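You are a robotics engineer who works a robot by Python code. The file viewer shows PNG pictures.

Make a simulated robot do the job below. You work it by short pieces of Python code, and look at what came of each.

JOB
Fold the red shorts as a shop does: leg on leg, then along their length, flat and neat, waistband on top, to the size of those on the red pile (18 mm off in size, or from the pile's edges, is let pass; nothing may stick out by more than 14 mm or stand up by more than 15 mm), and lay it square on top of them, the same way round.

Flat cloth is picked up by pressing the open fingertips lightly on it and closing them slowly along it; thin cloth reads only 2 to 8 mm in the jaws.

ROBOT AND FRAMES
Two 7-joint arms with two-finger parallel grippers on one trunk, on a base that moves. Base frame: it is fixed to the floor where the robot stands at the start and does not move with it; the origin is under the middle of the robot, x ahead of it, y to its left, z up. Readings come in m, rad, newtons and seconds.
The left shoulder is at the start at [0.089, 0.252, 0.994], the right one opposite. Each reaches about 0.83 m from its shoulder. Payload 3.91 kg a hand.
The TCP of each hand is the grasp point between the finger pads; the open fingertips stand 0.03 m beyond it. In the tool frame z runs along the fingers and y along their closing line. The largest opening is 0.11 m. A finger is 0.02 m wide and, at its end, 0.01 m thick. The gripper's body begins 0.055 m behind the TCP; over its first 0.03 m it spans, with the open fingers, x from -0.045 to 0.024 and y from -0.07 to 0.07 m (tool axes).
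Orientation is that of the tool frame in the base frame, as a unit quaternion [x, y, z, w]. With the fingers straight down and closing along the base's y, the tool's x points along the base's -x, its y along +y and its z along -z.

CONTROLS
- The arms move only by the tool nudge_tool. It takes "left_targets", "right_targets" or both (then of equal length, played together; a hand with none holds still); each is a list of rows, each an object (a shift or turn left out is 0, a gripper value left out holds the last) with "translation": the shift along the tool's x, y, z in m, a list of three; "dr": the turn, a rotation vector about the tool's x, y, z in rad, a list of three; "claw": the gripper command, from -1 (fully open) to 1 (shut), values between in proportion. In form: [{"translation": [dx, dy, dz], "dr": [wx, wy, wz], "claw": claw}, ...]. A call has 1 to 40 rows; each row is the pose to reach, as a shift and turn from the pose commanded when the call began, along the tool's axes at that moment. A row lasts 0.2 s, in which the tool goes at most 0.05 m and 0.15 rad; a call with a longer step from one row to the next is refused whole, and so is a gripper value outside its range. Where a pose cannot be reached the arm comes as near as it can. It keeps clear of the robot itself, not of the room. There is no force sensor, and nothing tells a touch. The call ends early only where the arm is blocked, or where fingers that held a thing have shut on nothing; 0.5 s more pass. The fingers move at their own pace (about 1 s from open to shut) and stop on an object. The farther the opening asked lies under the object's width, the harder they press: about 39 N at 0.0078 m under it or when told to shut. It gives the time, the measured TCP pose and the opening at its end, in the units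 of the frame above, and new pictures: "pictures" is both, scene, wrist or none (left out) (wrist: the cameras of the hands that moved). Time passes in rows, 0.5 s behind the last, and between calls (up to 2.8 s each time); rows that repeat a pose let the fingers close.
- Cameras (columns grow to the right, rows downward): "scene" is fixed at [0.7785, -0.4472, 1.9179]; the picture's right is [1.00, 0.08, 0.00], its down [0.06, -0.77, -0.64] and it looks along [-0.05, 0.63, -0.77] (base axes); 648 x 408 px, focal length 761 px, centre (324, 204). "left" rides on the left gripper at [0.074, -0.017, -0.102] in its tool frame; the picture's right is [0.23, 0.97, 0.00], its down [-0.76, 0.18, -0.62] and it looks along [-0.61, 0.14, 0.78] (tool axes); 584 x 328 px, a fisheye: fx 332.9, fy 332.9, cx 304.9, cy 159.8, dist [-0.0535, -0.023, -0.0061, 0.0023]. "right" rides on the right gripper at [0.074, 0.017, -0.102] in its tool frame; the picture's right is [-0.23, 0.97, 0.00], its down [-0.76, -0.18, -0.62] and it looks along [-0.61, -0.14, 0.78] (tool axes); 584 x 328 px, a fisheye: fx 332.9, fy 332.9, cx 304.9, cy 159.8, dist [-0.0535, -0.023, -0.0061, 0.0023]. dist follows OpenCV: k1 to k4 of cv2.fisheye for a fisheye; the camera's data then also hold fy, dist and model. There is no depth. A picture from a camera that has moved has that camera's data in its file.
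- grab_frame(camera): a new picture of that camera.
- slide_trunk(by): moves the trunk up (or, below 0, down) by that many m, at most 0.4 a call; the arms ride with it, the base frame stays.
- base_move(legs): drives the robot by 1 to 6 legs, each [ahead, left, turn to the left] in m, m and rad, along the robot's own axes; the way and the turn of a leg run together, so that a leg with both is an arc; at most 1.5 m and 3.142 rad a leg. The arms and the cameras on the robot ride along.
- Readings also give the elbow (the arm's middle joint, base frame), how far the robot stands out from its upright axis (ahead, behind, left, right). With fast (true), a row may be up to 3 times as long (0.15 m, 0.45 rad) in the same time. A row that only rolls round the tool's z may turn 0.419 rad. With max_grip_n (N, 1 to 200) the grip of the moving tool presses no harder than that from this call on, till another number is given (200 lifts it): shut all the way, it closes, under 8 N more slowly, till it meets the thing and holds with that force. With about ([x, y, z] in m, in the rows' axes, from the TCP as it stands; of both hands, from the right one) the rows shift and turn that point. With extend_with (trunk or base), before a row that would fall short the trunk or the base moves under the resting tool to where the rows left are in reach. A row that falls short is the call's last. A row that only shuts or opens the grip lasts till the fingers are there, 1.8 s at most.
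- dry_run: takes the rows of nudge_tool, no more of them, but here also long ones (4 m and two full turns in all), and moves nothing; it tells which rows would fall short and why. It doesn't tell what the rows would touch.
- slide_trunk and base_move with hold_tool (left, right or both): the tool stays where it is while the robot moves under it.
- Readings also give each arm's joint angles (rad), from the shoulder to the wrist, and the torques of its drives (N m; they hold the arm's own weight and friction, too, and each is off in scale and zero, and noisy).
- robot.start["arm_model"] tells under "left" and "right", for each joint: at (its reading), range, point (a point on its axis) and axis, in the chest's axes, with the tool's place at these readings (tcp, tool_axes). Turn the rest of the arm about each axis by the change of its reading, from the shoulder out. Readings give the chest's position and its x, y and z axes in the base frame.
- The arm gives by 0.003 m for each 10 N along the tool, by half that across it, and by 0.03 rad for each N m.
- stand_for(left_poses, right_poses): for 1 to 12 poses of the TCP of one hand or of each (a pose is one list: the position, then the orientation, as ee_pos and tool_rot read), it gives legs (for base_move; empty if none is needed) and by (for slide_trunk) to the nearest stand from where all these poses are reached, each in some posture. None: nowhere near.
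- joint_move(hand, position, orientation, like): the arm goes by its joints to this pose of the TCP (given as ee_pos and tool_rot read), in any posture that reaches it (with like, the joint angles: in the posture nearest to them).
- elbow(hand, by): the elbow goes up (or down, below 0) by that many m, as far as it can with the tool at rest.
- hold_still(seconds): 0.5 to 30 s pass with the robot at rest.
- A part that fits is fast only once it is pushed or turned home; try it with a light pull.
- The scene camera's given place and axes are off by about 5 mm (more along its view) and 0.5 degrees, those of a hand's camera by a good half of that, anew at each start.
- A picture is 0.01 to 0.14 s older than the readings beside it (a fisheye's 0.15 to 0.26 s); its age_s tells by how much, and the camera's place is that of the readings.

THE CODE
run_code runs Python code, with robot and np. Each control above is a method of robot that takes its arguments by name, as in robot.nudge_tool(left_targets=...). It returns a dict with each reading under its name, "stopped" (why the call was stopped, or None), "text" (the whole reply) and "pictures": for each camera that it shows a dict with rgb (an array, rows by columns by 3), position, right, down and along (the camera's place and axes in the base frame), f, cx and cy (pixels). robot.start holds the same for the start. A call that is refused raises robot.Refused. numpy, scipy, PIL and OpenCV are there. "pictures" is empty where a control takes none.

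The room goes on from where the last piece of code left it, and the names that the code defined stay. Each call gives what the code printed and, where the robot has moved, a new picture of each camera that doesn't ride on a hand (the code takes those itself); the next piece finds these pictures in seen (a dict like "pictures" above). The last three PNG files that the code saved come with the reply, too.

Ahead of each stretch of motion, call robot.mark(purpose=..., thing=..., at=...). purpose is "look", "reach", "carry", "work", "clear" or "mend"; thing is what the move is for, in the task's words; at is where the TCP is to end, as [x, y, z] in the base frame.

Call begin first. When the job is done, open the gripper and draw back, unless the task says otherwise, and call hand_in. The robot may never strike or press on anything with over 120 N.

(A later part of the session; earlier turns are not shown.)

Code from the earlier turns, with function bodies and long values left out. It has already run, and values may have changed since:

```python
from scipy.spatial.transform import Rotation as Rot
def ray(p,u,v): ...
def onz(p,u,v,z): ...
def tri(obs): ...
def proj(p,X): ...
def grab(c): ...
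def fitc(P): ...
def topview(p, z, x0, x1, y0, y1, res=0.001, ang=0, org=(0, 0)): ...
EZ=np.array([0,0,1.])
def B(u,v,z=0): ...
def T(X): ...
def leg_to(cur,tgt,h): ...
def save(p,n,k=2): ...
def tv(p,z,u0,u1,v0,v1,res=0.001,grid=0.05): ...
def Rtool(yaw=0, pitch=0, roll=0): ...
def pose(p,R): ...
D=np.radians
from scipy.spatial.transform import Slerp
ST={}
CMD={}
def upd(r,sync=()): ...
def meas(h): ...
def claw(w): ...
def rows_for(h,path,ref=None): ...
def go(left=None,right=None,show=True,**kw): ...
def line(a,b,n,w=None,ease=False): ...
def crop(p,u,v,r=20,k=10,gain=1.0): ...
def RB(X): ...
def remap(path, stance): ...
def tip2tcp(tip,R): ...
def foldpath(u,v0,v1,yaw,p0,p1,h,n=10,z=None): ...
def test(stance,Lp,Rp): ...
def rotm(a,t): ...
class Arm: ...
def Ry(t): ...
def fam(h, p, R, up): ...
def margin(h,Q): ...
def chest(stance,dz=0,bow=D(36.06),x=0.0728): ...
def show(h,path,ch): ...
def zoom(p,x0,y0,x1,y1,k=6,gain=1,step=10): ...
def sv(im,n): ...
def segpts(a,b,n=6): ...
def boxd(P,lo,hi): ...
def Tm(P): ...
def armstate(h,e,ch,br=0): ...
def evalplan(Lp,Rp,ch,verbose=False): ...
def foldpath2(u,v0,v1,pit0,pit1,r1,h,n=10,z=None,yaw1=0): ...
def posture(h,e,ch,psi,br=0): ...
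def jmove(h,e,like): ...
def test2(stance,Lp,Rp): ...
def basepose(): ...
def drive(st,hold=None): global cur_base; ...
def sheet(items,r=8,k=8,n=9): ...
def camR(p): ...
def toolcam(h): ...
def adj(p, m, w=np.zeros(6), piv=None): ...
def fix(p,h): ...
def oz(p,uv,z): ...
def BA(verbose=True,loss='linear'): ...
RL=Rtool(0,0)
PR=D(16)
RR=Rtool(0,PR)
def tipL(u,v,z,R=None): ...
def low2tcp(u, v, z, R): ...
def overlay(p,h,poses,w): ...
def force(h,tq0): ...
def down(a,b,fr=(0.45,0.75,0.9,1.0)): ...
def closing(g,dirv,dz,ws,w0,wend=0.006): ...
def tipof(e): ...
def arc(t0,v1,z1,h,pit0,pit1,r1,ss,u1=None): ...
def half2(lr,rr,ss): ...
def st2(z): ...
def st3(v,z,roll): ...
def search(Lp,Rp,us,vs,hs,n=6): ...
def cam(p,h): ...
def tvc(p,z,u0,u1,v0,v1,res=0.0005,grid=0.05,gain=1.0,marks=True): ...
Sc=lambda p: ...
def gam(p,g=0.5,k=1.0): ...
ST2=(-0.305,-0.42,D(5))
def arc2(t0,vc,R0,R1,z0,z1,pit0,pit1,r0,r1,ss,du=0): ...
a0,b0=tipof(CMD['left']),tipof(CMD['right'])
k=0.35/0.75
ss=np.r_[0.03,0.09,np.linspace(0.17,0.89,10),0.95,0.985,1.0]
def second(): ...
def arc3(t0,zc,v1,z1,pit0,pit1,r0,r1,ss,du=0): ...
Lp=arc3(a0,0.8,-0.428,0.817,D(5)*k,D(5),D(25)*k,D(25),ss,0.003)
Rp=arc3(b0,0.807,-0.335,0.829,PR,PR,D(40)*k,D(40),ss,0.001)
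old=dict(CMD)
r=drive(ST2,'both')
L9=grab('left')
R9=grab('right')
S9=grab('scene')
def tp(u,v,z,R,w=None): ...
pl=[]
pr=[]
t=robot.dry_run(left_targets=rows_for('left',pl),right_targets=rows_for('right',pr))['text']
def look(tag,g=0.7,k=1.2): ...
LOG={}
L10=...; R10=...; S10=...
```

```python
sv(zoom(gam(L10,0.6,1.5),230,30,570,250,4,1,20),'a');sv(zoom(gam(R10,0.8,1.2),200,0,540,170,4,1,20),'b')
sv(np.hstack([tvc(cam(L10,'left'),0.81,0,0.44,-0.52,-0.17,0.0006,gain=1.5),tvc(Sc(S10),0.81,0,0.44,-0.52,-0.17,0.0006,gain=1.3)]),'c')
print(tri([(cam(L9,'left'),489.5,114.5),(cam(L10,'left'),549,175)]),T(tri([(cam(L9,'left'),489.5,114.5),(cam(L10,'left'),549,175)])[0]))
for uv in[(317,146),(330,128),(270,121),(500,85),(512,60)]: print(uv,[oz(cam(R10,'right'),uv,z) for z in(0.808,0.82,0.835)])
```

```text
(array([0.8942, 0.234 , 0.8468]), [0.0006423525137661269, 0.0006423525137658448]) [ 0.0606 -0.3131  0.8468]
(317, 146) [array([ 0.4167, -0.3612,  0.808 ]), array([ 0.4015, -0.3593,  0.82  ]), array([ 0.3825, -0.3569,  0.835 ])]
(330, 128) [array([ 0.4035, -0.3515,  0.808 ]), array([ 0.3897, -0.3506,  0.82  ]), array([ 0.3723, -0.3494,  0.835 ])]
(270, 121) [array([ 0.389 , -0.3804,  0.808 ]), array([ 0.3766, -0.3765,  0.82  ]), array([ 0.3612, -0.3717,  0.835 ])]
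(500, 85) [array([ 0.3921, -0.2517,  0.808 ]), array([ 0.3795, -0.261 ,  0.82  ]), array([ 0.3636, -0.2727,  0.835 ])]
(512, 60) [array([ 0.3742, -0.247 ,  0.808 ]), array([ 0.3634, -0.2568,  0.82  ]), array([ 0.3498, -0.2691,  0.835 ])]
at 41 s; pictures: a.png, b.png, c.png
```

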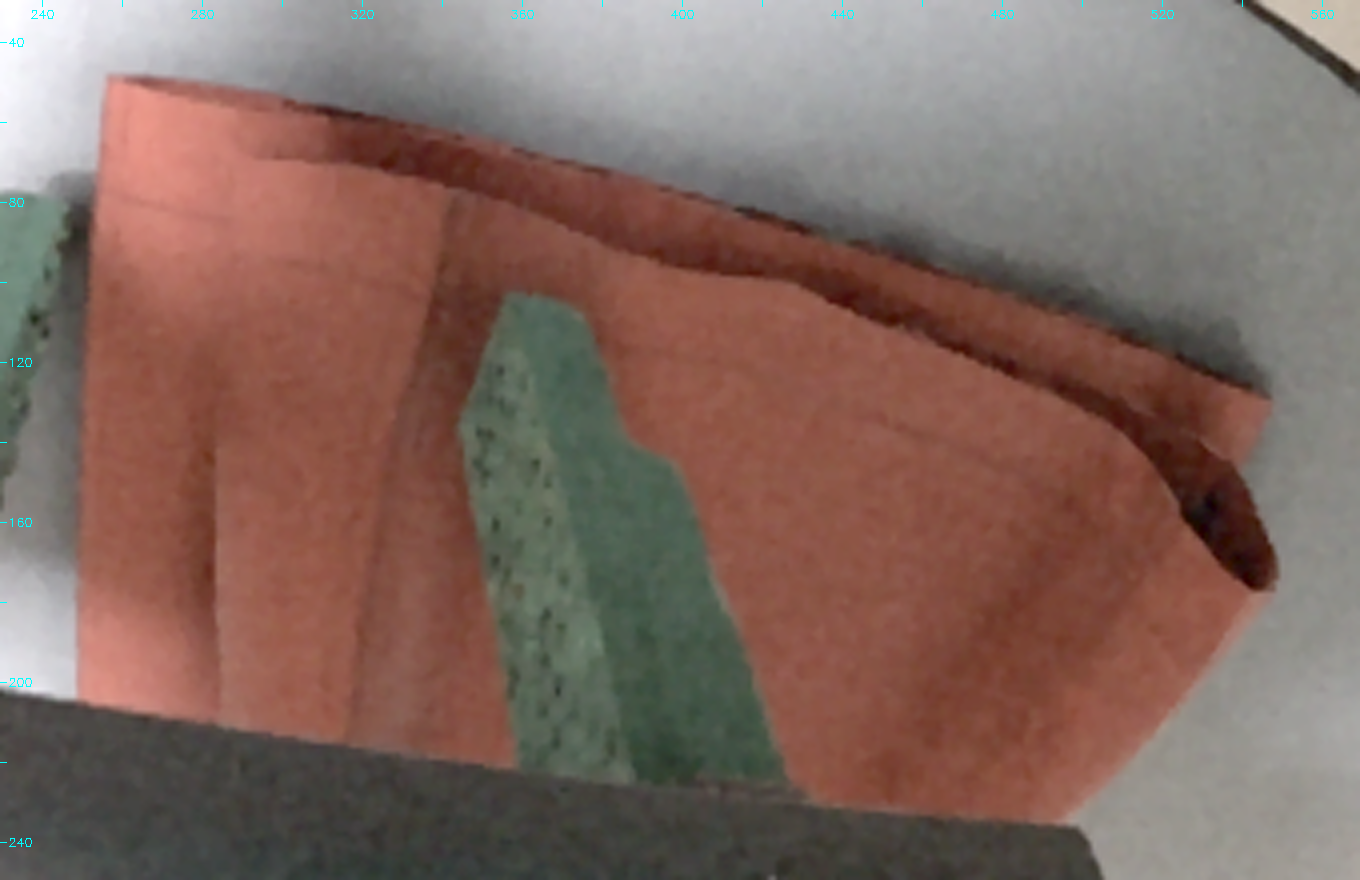

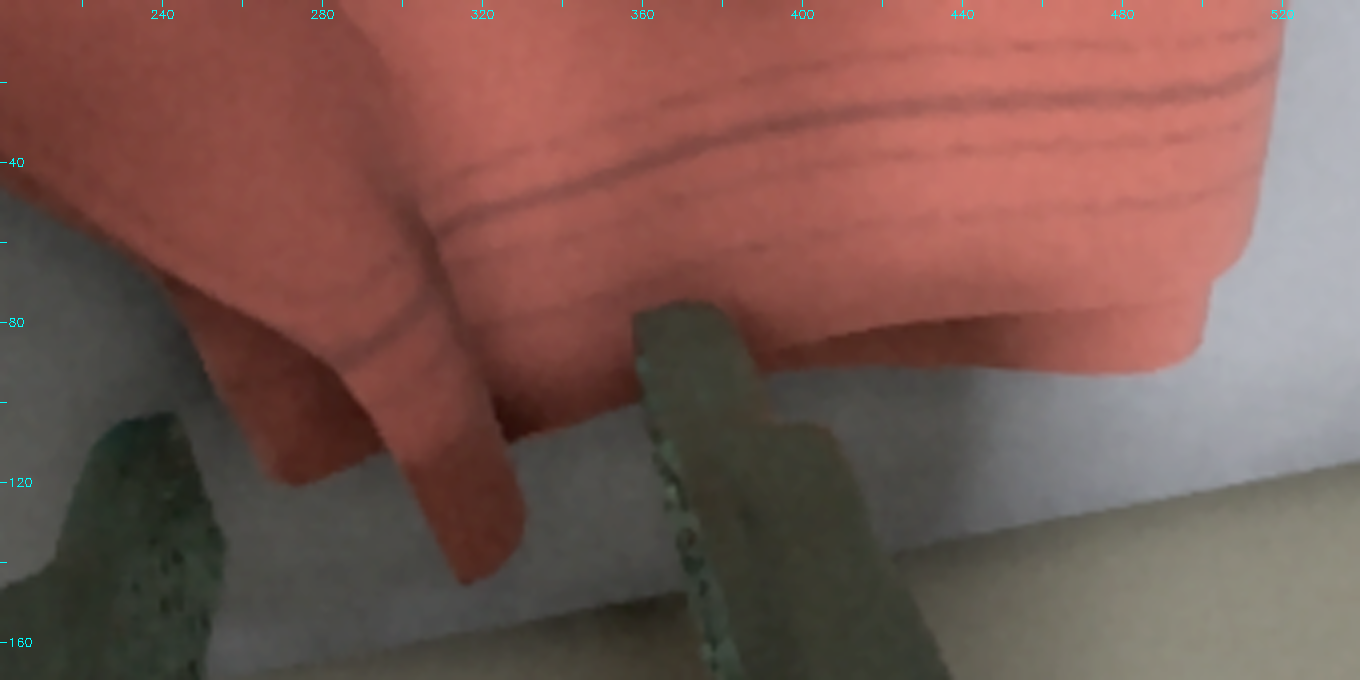

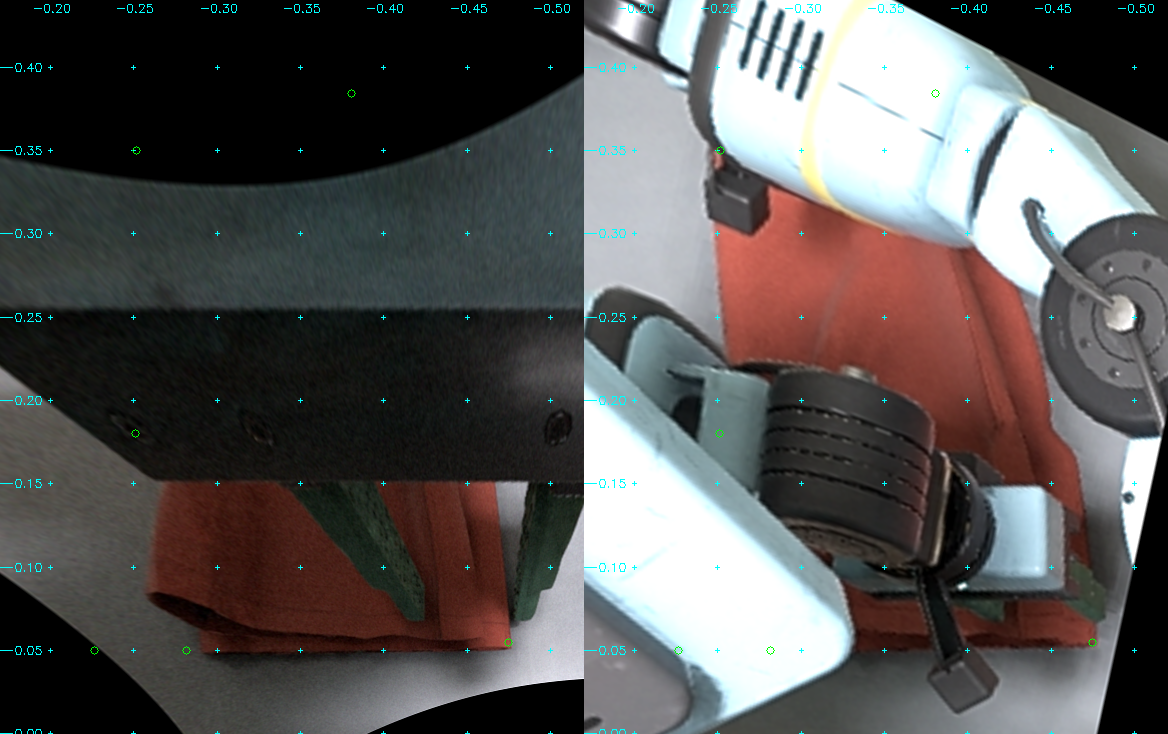

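```python
def lp(u,v,z,R,w): e=low2tcp(u,v,z,R);return (e[0],e[1],w)
zl,zr=0.807,0.8135
pl=[lp(0.0739,-0.4515,0.8105,RL,0.05),lp(0.0739,-0.4515,zl,RL,0.05)]+[lp(0.0739,-0.4515-d,zl,RL,0.05) for d in(0.004,0.010,0.016)]
pr=[lp(0.358,-0.358,0.817,RR,0.05),lp(0.357,-0.359,zr,RR,0.05)]+[lp(0.357,-0.359-d,zr,RR,0.05) for d in(0.005,0.013,0.021)]
robot.mark(purpose='work',thing='red shorts, smooth the top leg to the edge',at=pl[-1][0].tolist())
go(pl,pr);L11,R11,S11=look(11)
sv(np.hstack([tvc(cam(L11,'left'),0.81,0,0.44,-0.52,-0.17,0.0006,gain=1.5),tvc(Sc(S11),0.81,0,0.44,-0.52,-0.17,0.0006,gain=1.3)]),'c')
```

```text
left cmd [ 0.0739 -0.4675  0.837 ] err mm [-0.  -0.3  0.4] rot err [ 0.005 -0.003  0.003] w 0.0497 tq [16.09, 1.0, 9.09, -1.21, -0.01, 0.01, 0.04]
right cmd [ 0.3583 -0.38    0.8451] err mm [-0.3 -0.4  0.4] rot err [0.002 0.002 0.   ] w 0.0497 tq [20.28, 1.71, 5.58, 1.65, -0.36, 0.16, -0.05]
at 42 s; pictures: scene, a.png, b.png, c.png
```

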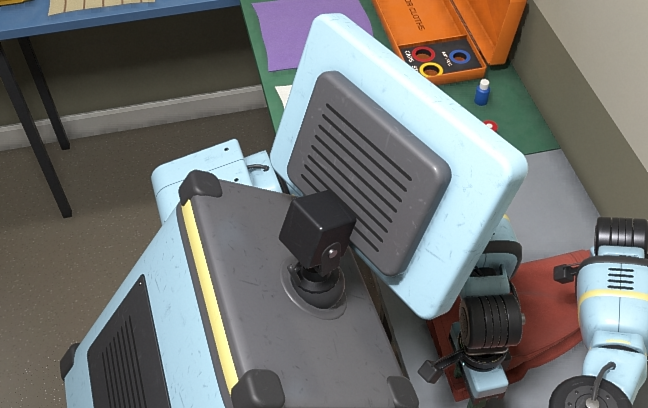

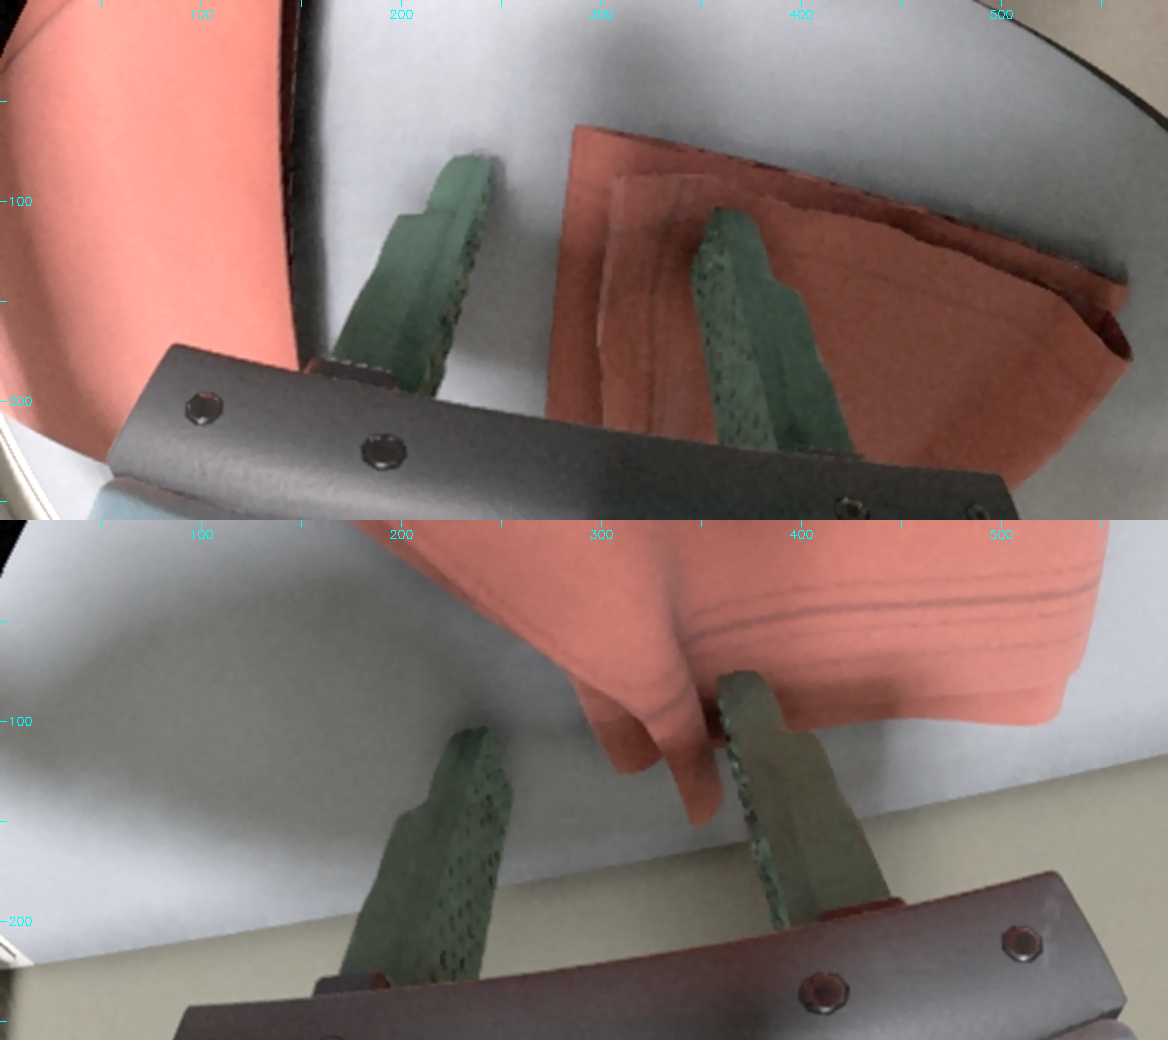

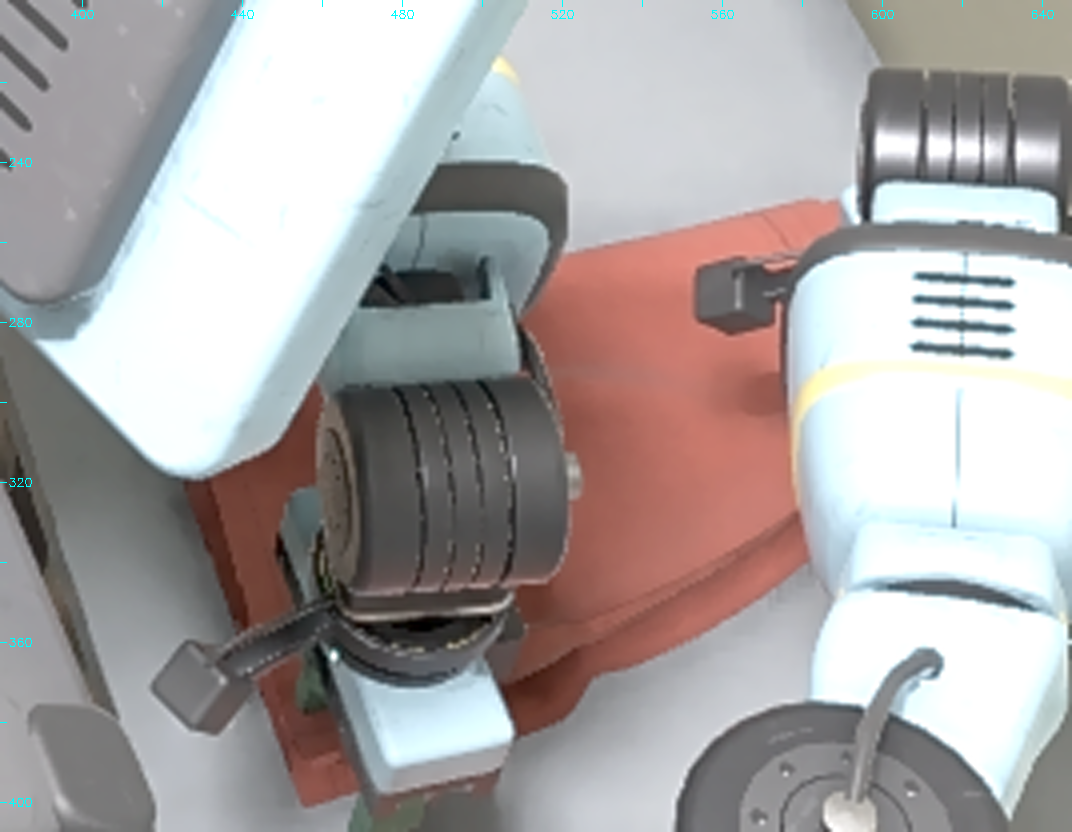

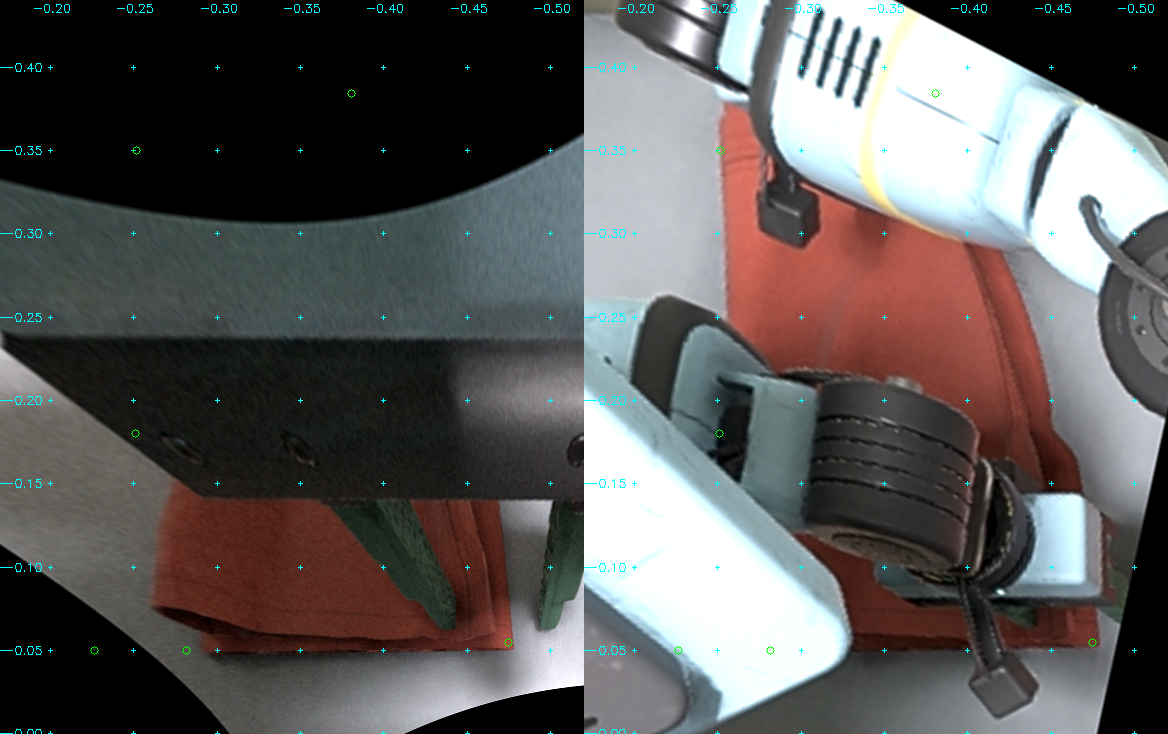

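```python
pl=[lp(0.0739-0.15*d,-0.4675-d+(0.05-w)/2,zl,RL,w) for d,w in((0.004,0.046),(0.009,0.042),(0.014,0.038),(0.018,0.034),(0.021,0.034))]
pr=[lp(0.357,-0.380-d,zr,RR,0.05) for d in(0.005,0.012,0.019,0.026,0.030)]
go(pl,pr);L12,R12,S12=look(12)
sv(np.hstack([tvc(cam(L12,'left'),0.81,0,0.44,-0.52,-0.17,0.0006,gain=1.5),tvc(Sc(S12),0.81,0,0.44,-0.52,-0.17,0.0006,gain=1.3)]),'c')
```

```text
left cmd [ 0.0708 -0.4805  0.837 ] err mm [0.  0.  0.4] rot err [ 0.006 -0.001  0.003] w 0.034 tq [15.17, 0.88, 8.92, -1.3, -0.05, 0.06, 0.08]
right cmd [ 0.3583 -0.41    0.8451] err mm [-0.8 -0.4  0.5] rot err [0.002 0.002 0.   ] w 0.0497 tq [20.5, 1.83, 5.85, 1.78, -0.31, 0.13, 0.0]
at 44 s; pictures: scene, a.png, b.png, c.png
```

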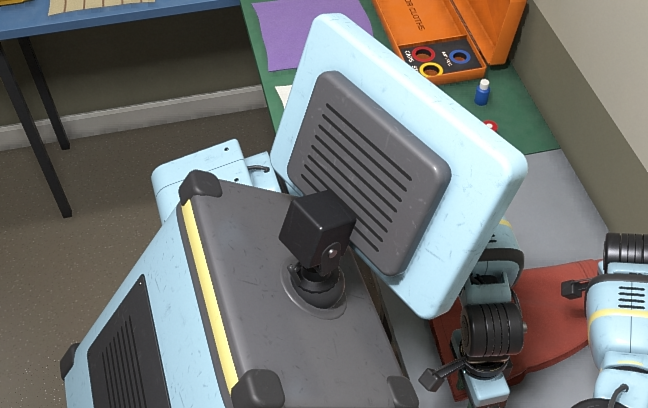

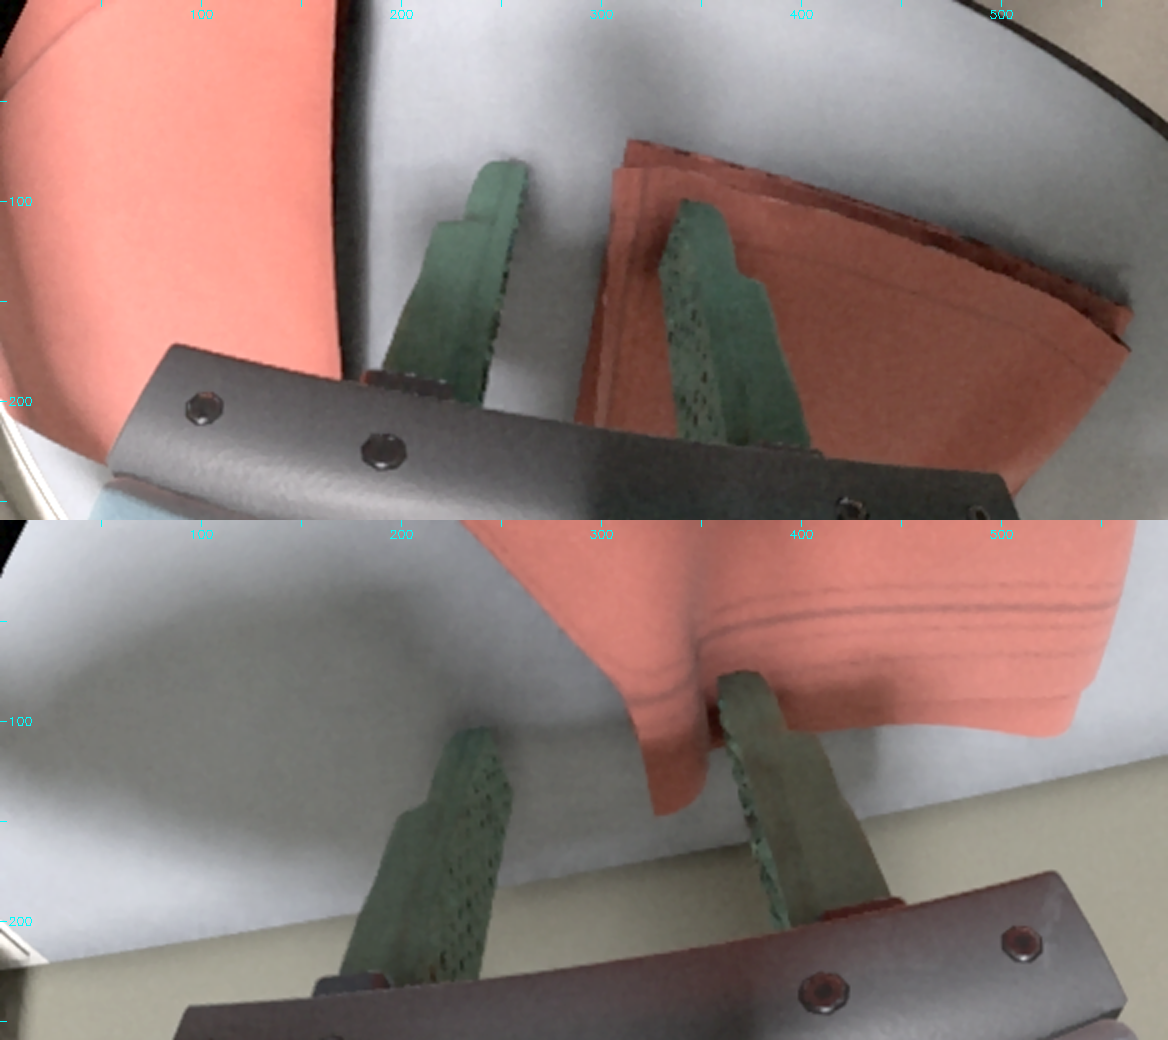

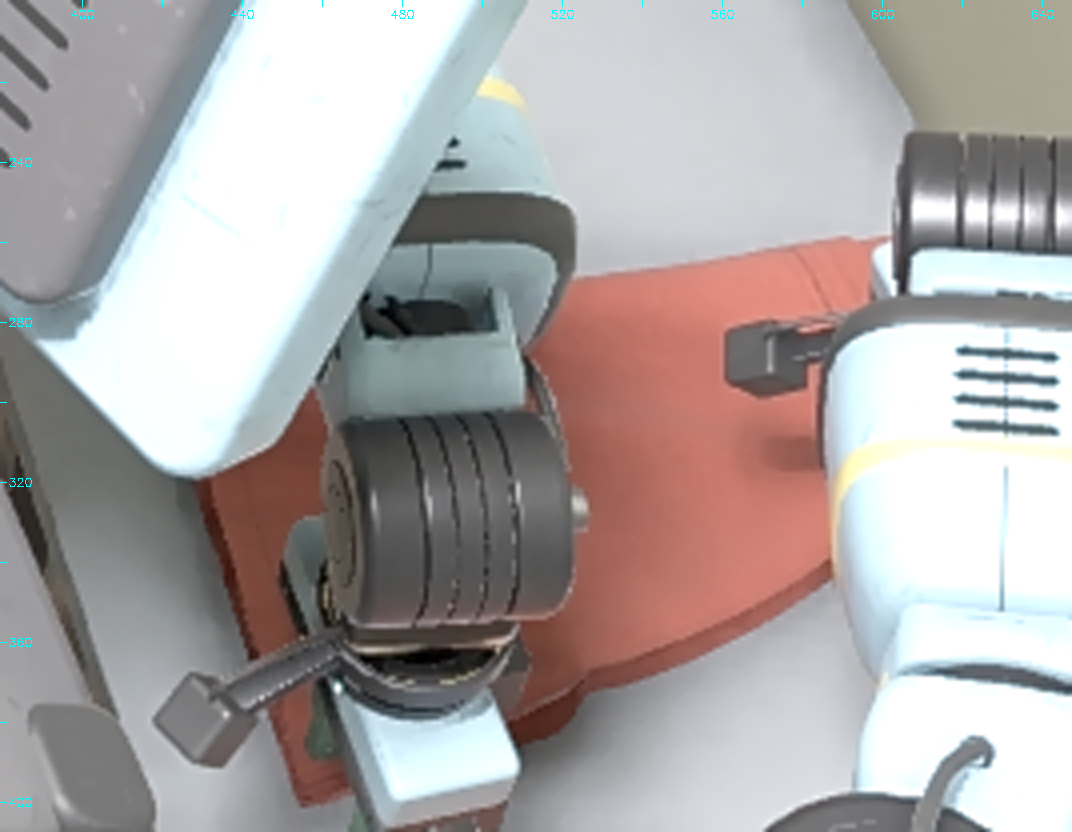

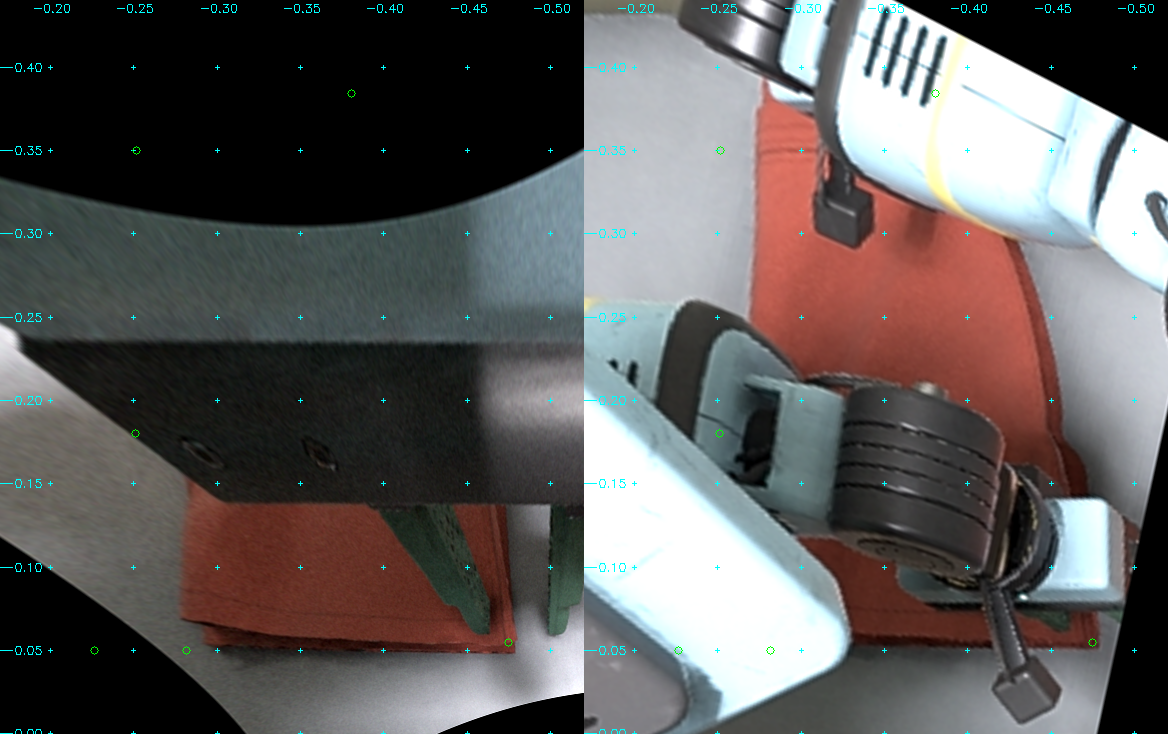

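```python
def bez(a,b,n,w=None,lift=0.04,drop=0.0):
    sl=Slerp([0,1],Rot.from_matrix([a[1],b[1]]));P=[a[0],a[0]+lift*EZ,b[0]+drop*EZ,b[0]];out=[]
    for i in range(1,n+1):
        s=i/n;p=(1-s)**3*P[0]+3*s*(1-s)**2*P[1]+3*s*s*(1-s)*P[2]+s**3*P[3]
        out.append((p,sl(float(np.clip((s-0.15)/0.85,0,1))).as_matrix(),w))
    return out
eL=tp(0.065,-0.39,0.92,Rtool(D(-25),0));eR=tp(0.27,-0.42,0.92,Rtool(D(25),D(6)))
pl=bez(CMD['left'],eL,7,None,0.07);pr=bez(CMD['right'],eR,7,None,0.09)
t=robot.dry_run(left_targets=rows_for('left',pl),right_targets=rows_for('right',pr))['text'];print(t)
def tops(L,R,z=0.81,u0=0,u1=0.44,v0=-0.55,v1=-0.2,res=0.0006,g=(1.4,1.2)):
    sv(np.hstack([tvc(cam(L,'left'),z,u0,u1,v0,v1,res,gain=g[0]),tvc(cam(R,'right'),z,u0,u1,v0,v1,res,gain=g[1])]),'c')
if t.startswith('every'):
    robot.mark(purpose='reach',thing='red shorts, at the second fold line',at=eL[0].tolist())
    go(pl,pr);L13,R13,S13=look(13);tops(L13,R13)
```

```text
every row is in reach
left cmd [ 0.065 -0.39   0.95 ] err mm [ 0.2  0.1 -0.4] rot err [-0.002 -0.002  0.004] w 0.034 tq [14.84, 0.58, 7.94, -2.48, -0.03, -0.08, 0.02]
right cmd [ 0.2672 -0.4213  0.9498] err mm [-0.9  0.2  0.8] rot err [-0.003 -0.002 -0.001] w 0.0497 tq [18.16, 1.46, 6.48, 0.95, -0.06, 0.19, -0.09]
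at 46 s; pictures: scene, a.png, b.png, c.png
```

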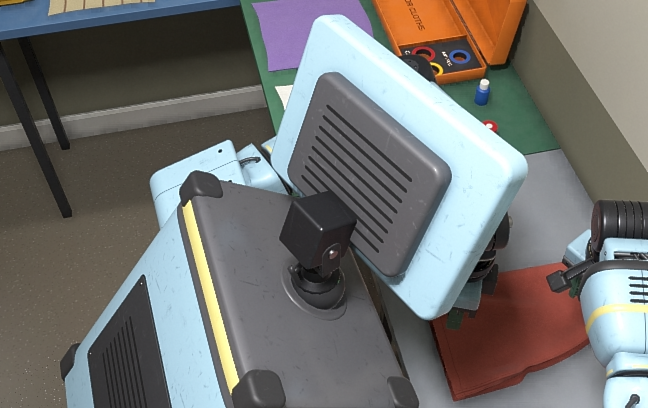

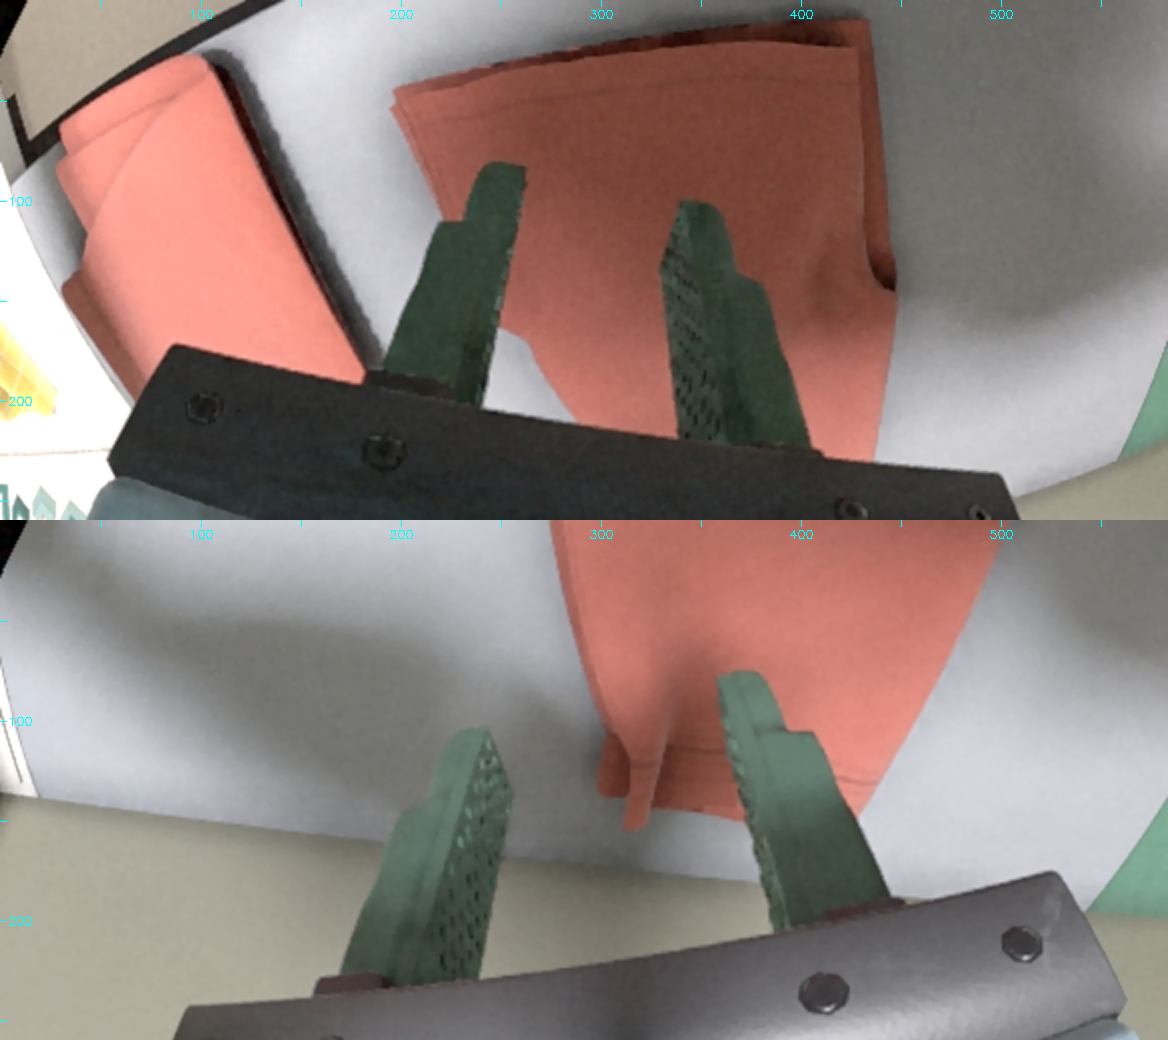

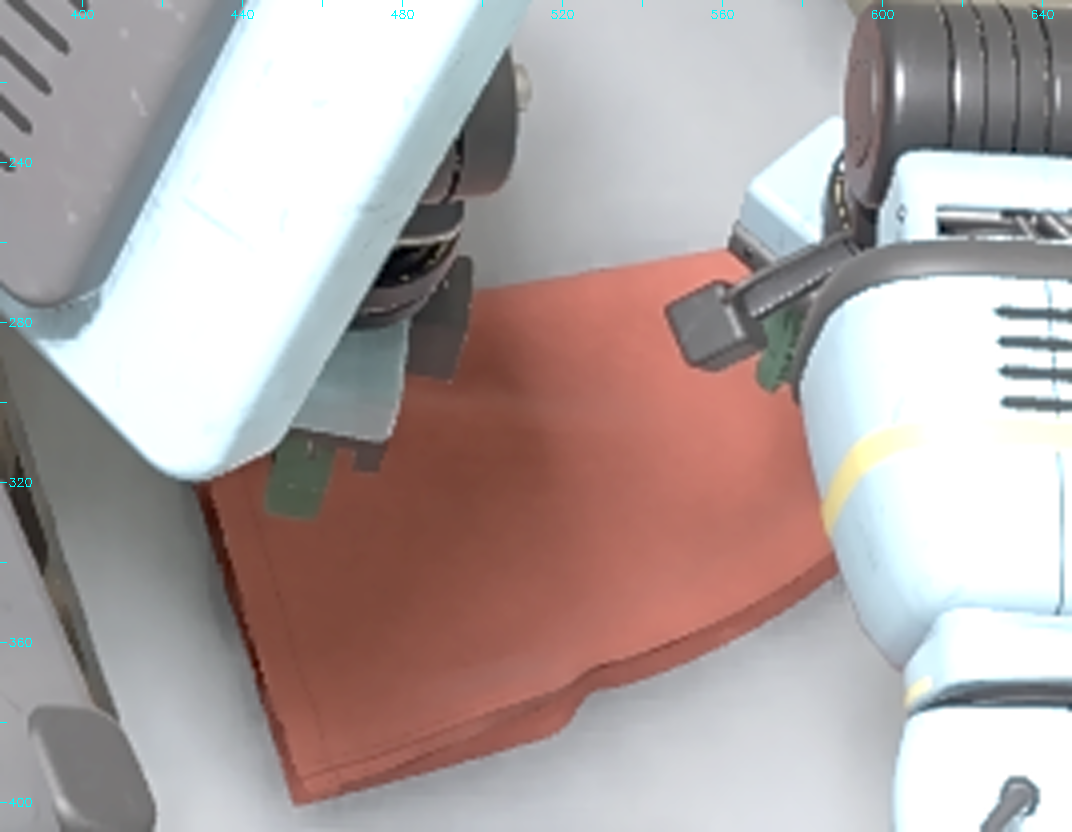

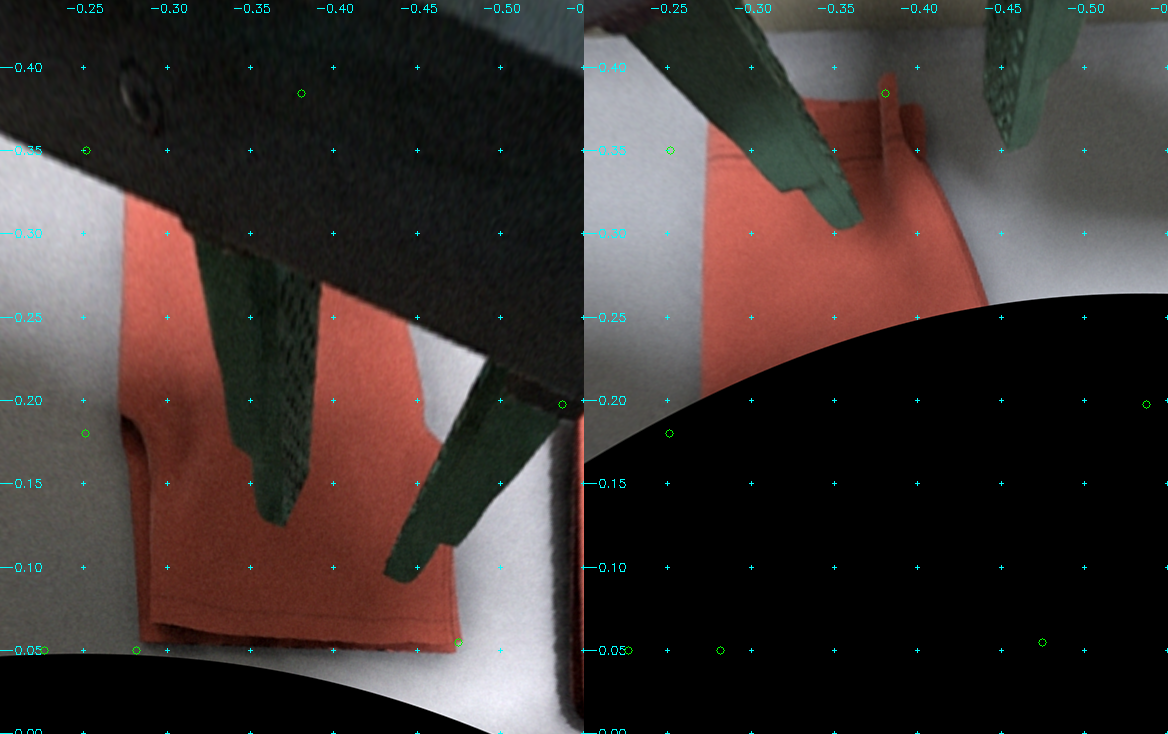

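```python
sv(zoom(gam(R13,0.8,1.2),270,80,380,170,10,1,10),'a');sv(zoom(gam(L13,0.6,1.4),340,0,480,200,5,1,10),'b');sv(zoom(gam(R12,0.8,1.2),270,40,400,170,8,1,10),'c')
X,e=tri([(cam(R13,'right'),311.5,155),(cam(R12,'right'),327.5,147.5)]);print(T(X),e)
X,e=tri([(cam(R13,'right'),312,122),(cam(R12,'right'),314,91)]);print(T(X),e)
print(oz(cam(R13,'right'),(299,137),0.807))
X,e=tri([(cam(L13,'left'),428,23),(cam(L12,'left'),565,175)]);print('top inner hem',T(X),e)
X,e=tri([(cam(L13,'left'),433.5,10),(cam(L12,'left'),566,155)]);print('low inner hem',T(X),e)
X,e=tri([(cam(L13,'left'),194.5,53),(cam(L12,'left'),308,84.5)]);print('top outer hem',T(X),e)
X,e=tri([(cam(L13,'left'),196.5,45),(cam(L12,'left'),315,70.5)]);print('low outer hem',T(X),e)
```

```text
[ 0.3518 -0.3998  0.8542] [0.004008761667138798, 0.004008761667139061]
[ 0.3313 -0.4018  0.8454] [0.0006614739581504785, 0.0006614739581502194]
[ 0.3801 -0.401   0.807 ]
top inner hem [ 0.064  -0.2929  0.8179] [8.3852696119767e-05, 8.385269611984254e-05]
low inner hem [ 0.0575 -0.2811  0.8006] [0.0005652380072150764, 0.0005652380072152442]
top outer hem [ 0.0568 -0.479   0.8062] [0.0009326775880260354, 0.0009326775880260661]
low outer hem [ 0.0517 -0.477   0.801 ] [0.0007411792610164153, 0.0007411792610160293]
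at 46 s; pictures: a.png, b.png, c.png
```

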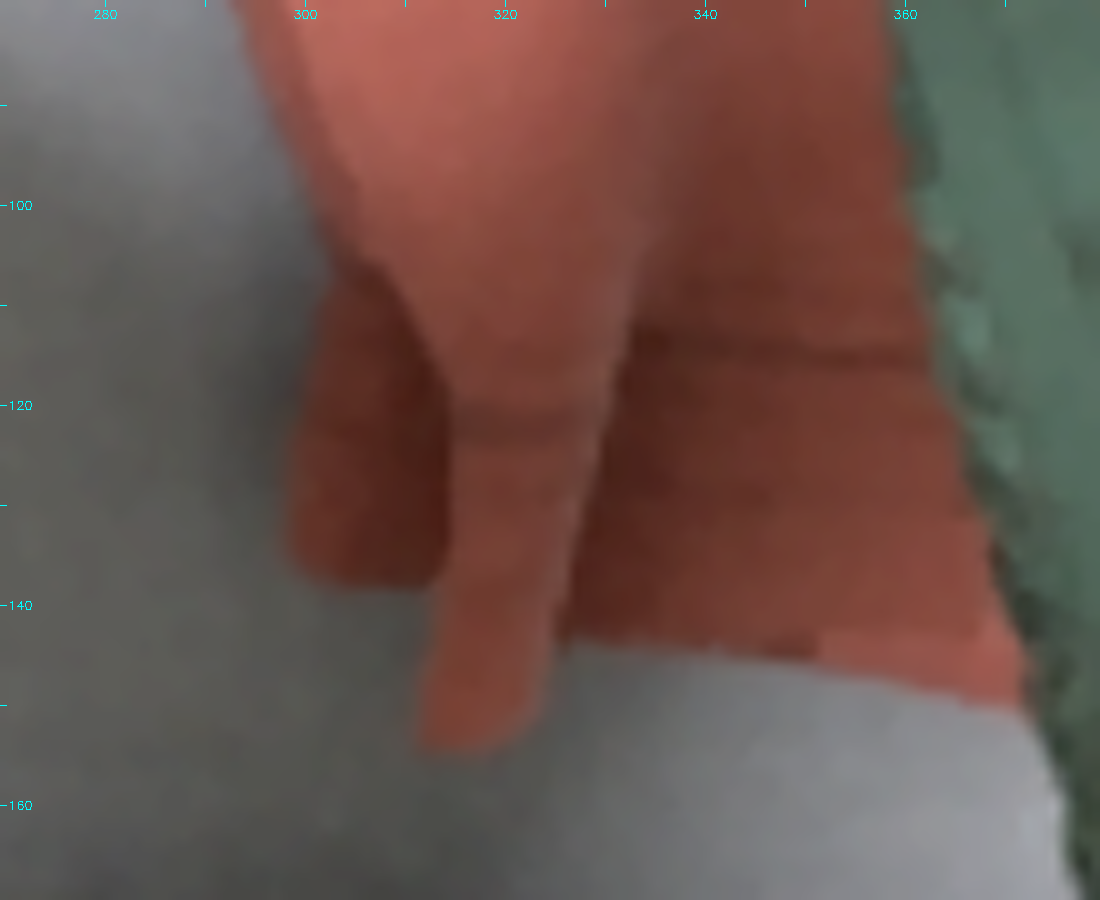

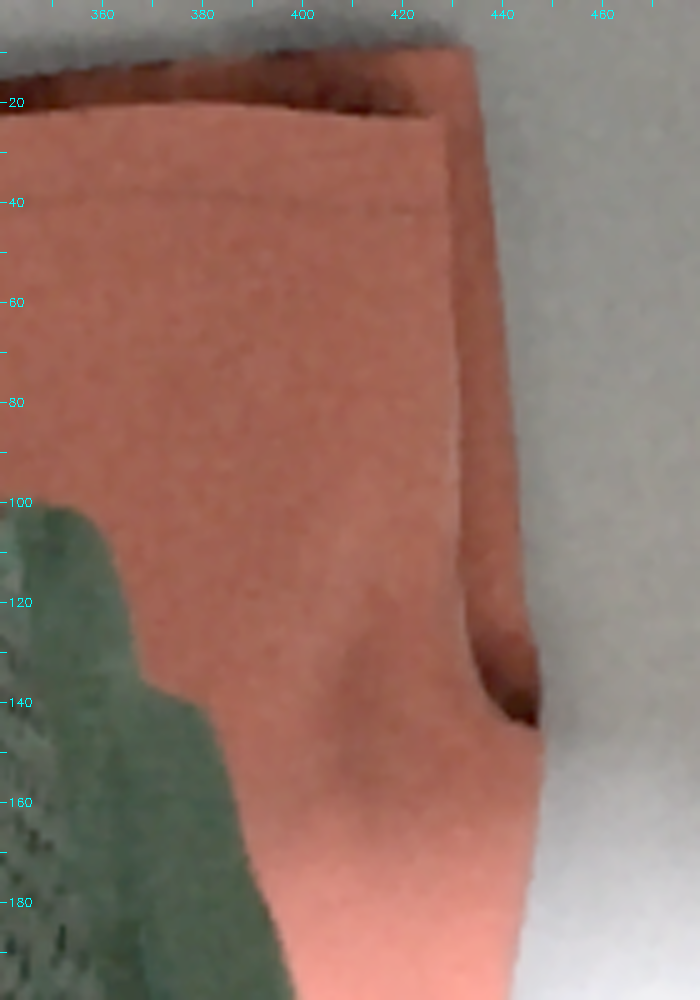

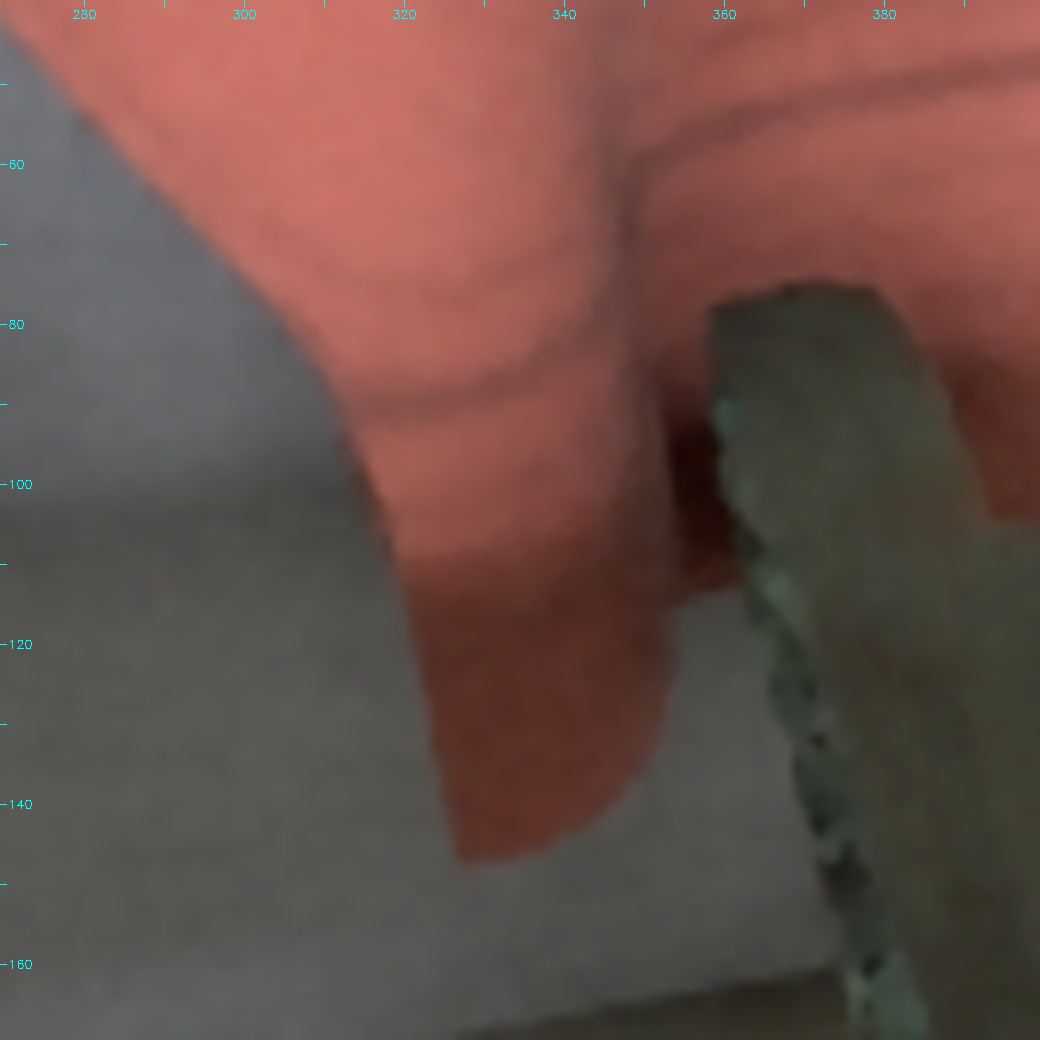

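```python
def spread(u,vfix,z,w,roll,pitch=D(6)):
    R=Rtool(0,pitch,roll)   # left (+v) finger's tip stays at vfix,z
    pt=np.array([0.01,w/2+0.003,0.03]);return (B(u,vfix,z)-R@pt,R,w)
e0=spread(0.354,-0.349,0.835,0.006,D(-4))
pr=bez(CMD['right'],e0,7,0.006,-0.01,0.04)+[spread(0.354,-0.349,z,0.006,D(-4)) for z in(0.821,0.815,0.8122)]
pr+=[spread(0.354,-0.349,0.8122,w,D(r_)) for w,r_ in((0.013,-3.5),(0.020,-3),(0.027,-2.3),(0.034,-1.7),(0.041,-1.2),(0.047,-0.6),(0.047,0))]
t=robot.dry_run(right_targets=rows_for('right',pr))['text'];print(t)
if t.startswith('every'):
    robot.mark(purpose='mend',thing='red shorts, iron the raised waistband corner',at=pr[-1][0].tolist())
    go(right=pr);L14,R14,S14=look(14);sv(zoom(gam(R14,0.8,1.2),180,0,540,170,4,1,20),'c')
```

```text
every row is in reach
right cmd [ 0.3608 -0.3755  0.8431] err mm [-0.7 -0.1  0.4] rot err [ 0.004  0.    -0.   ] w 0.0467 tq [20.7, 1.91, 4.34, 1.98, -0.11, 0.08, -0.06]
at 49 s; pictures: scene, a.png, b.png, c.png
```

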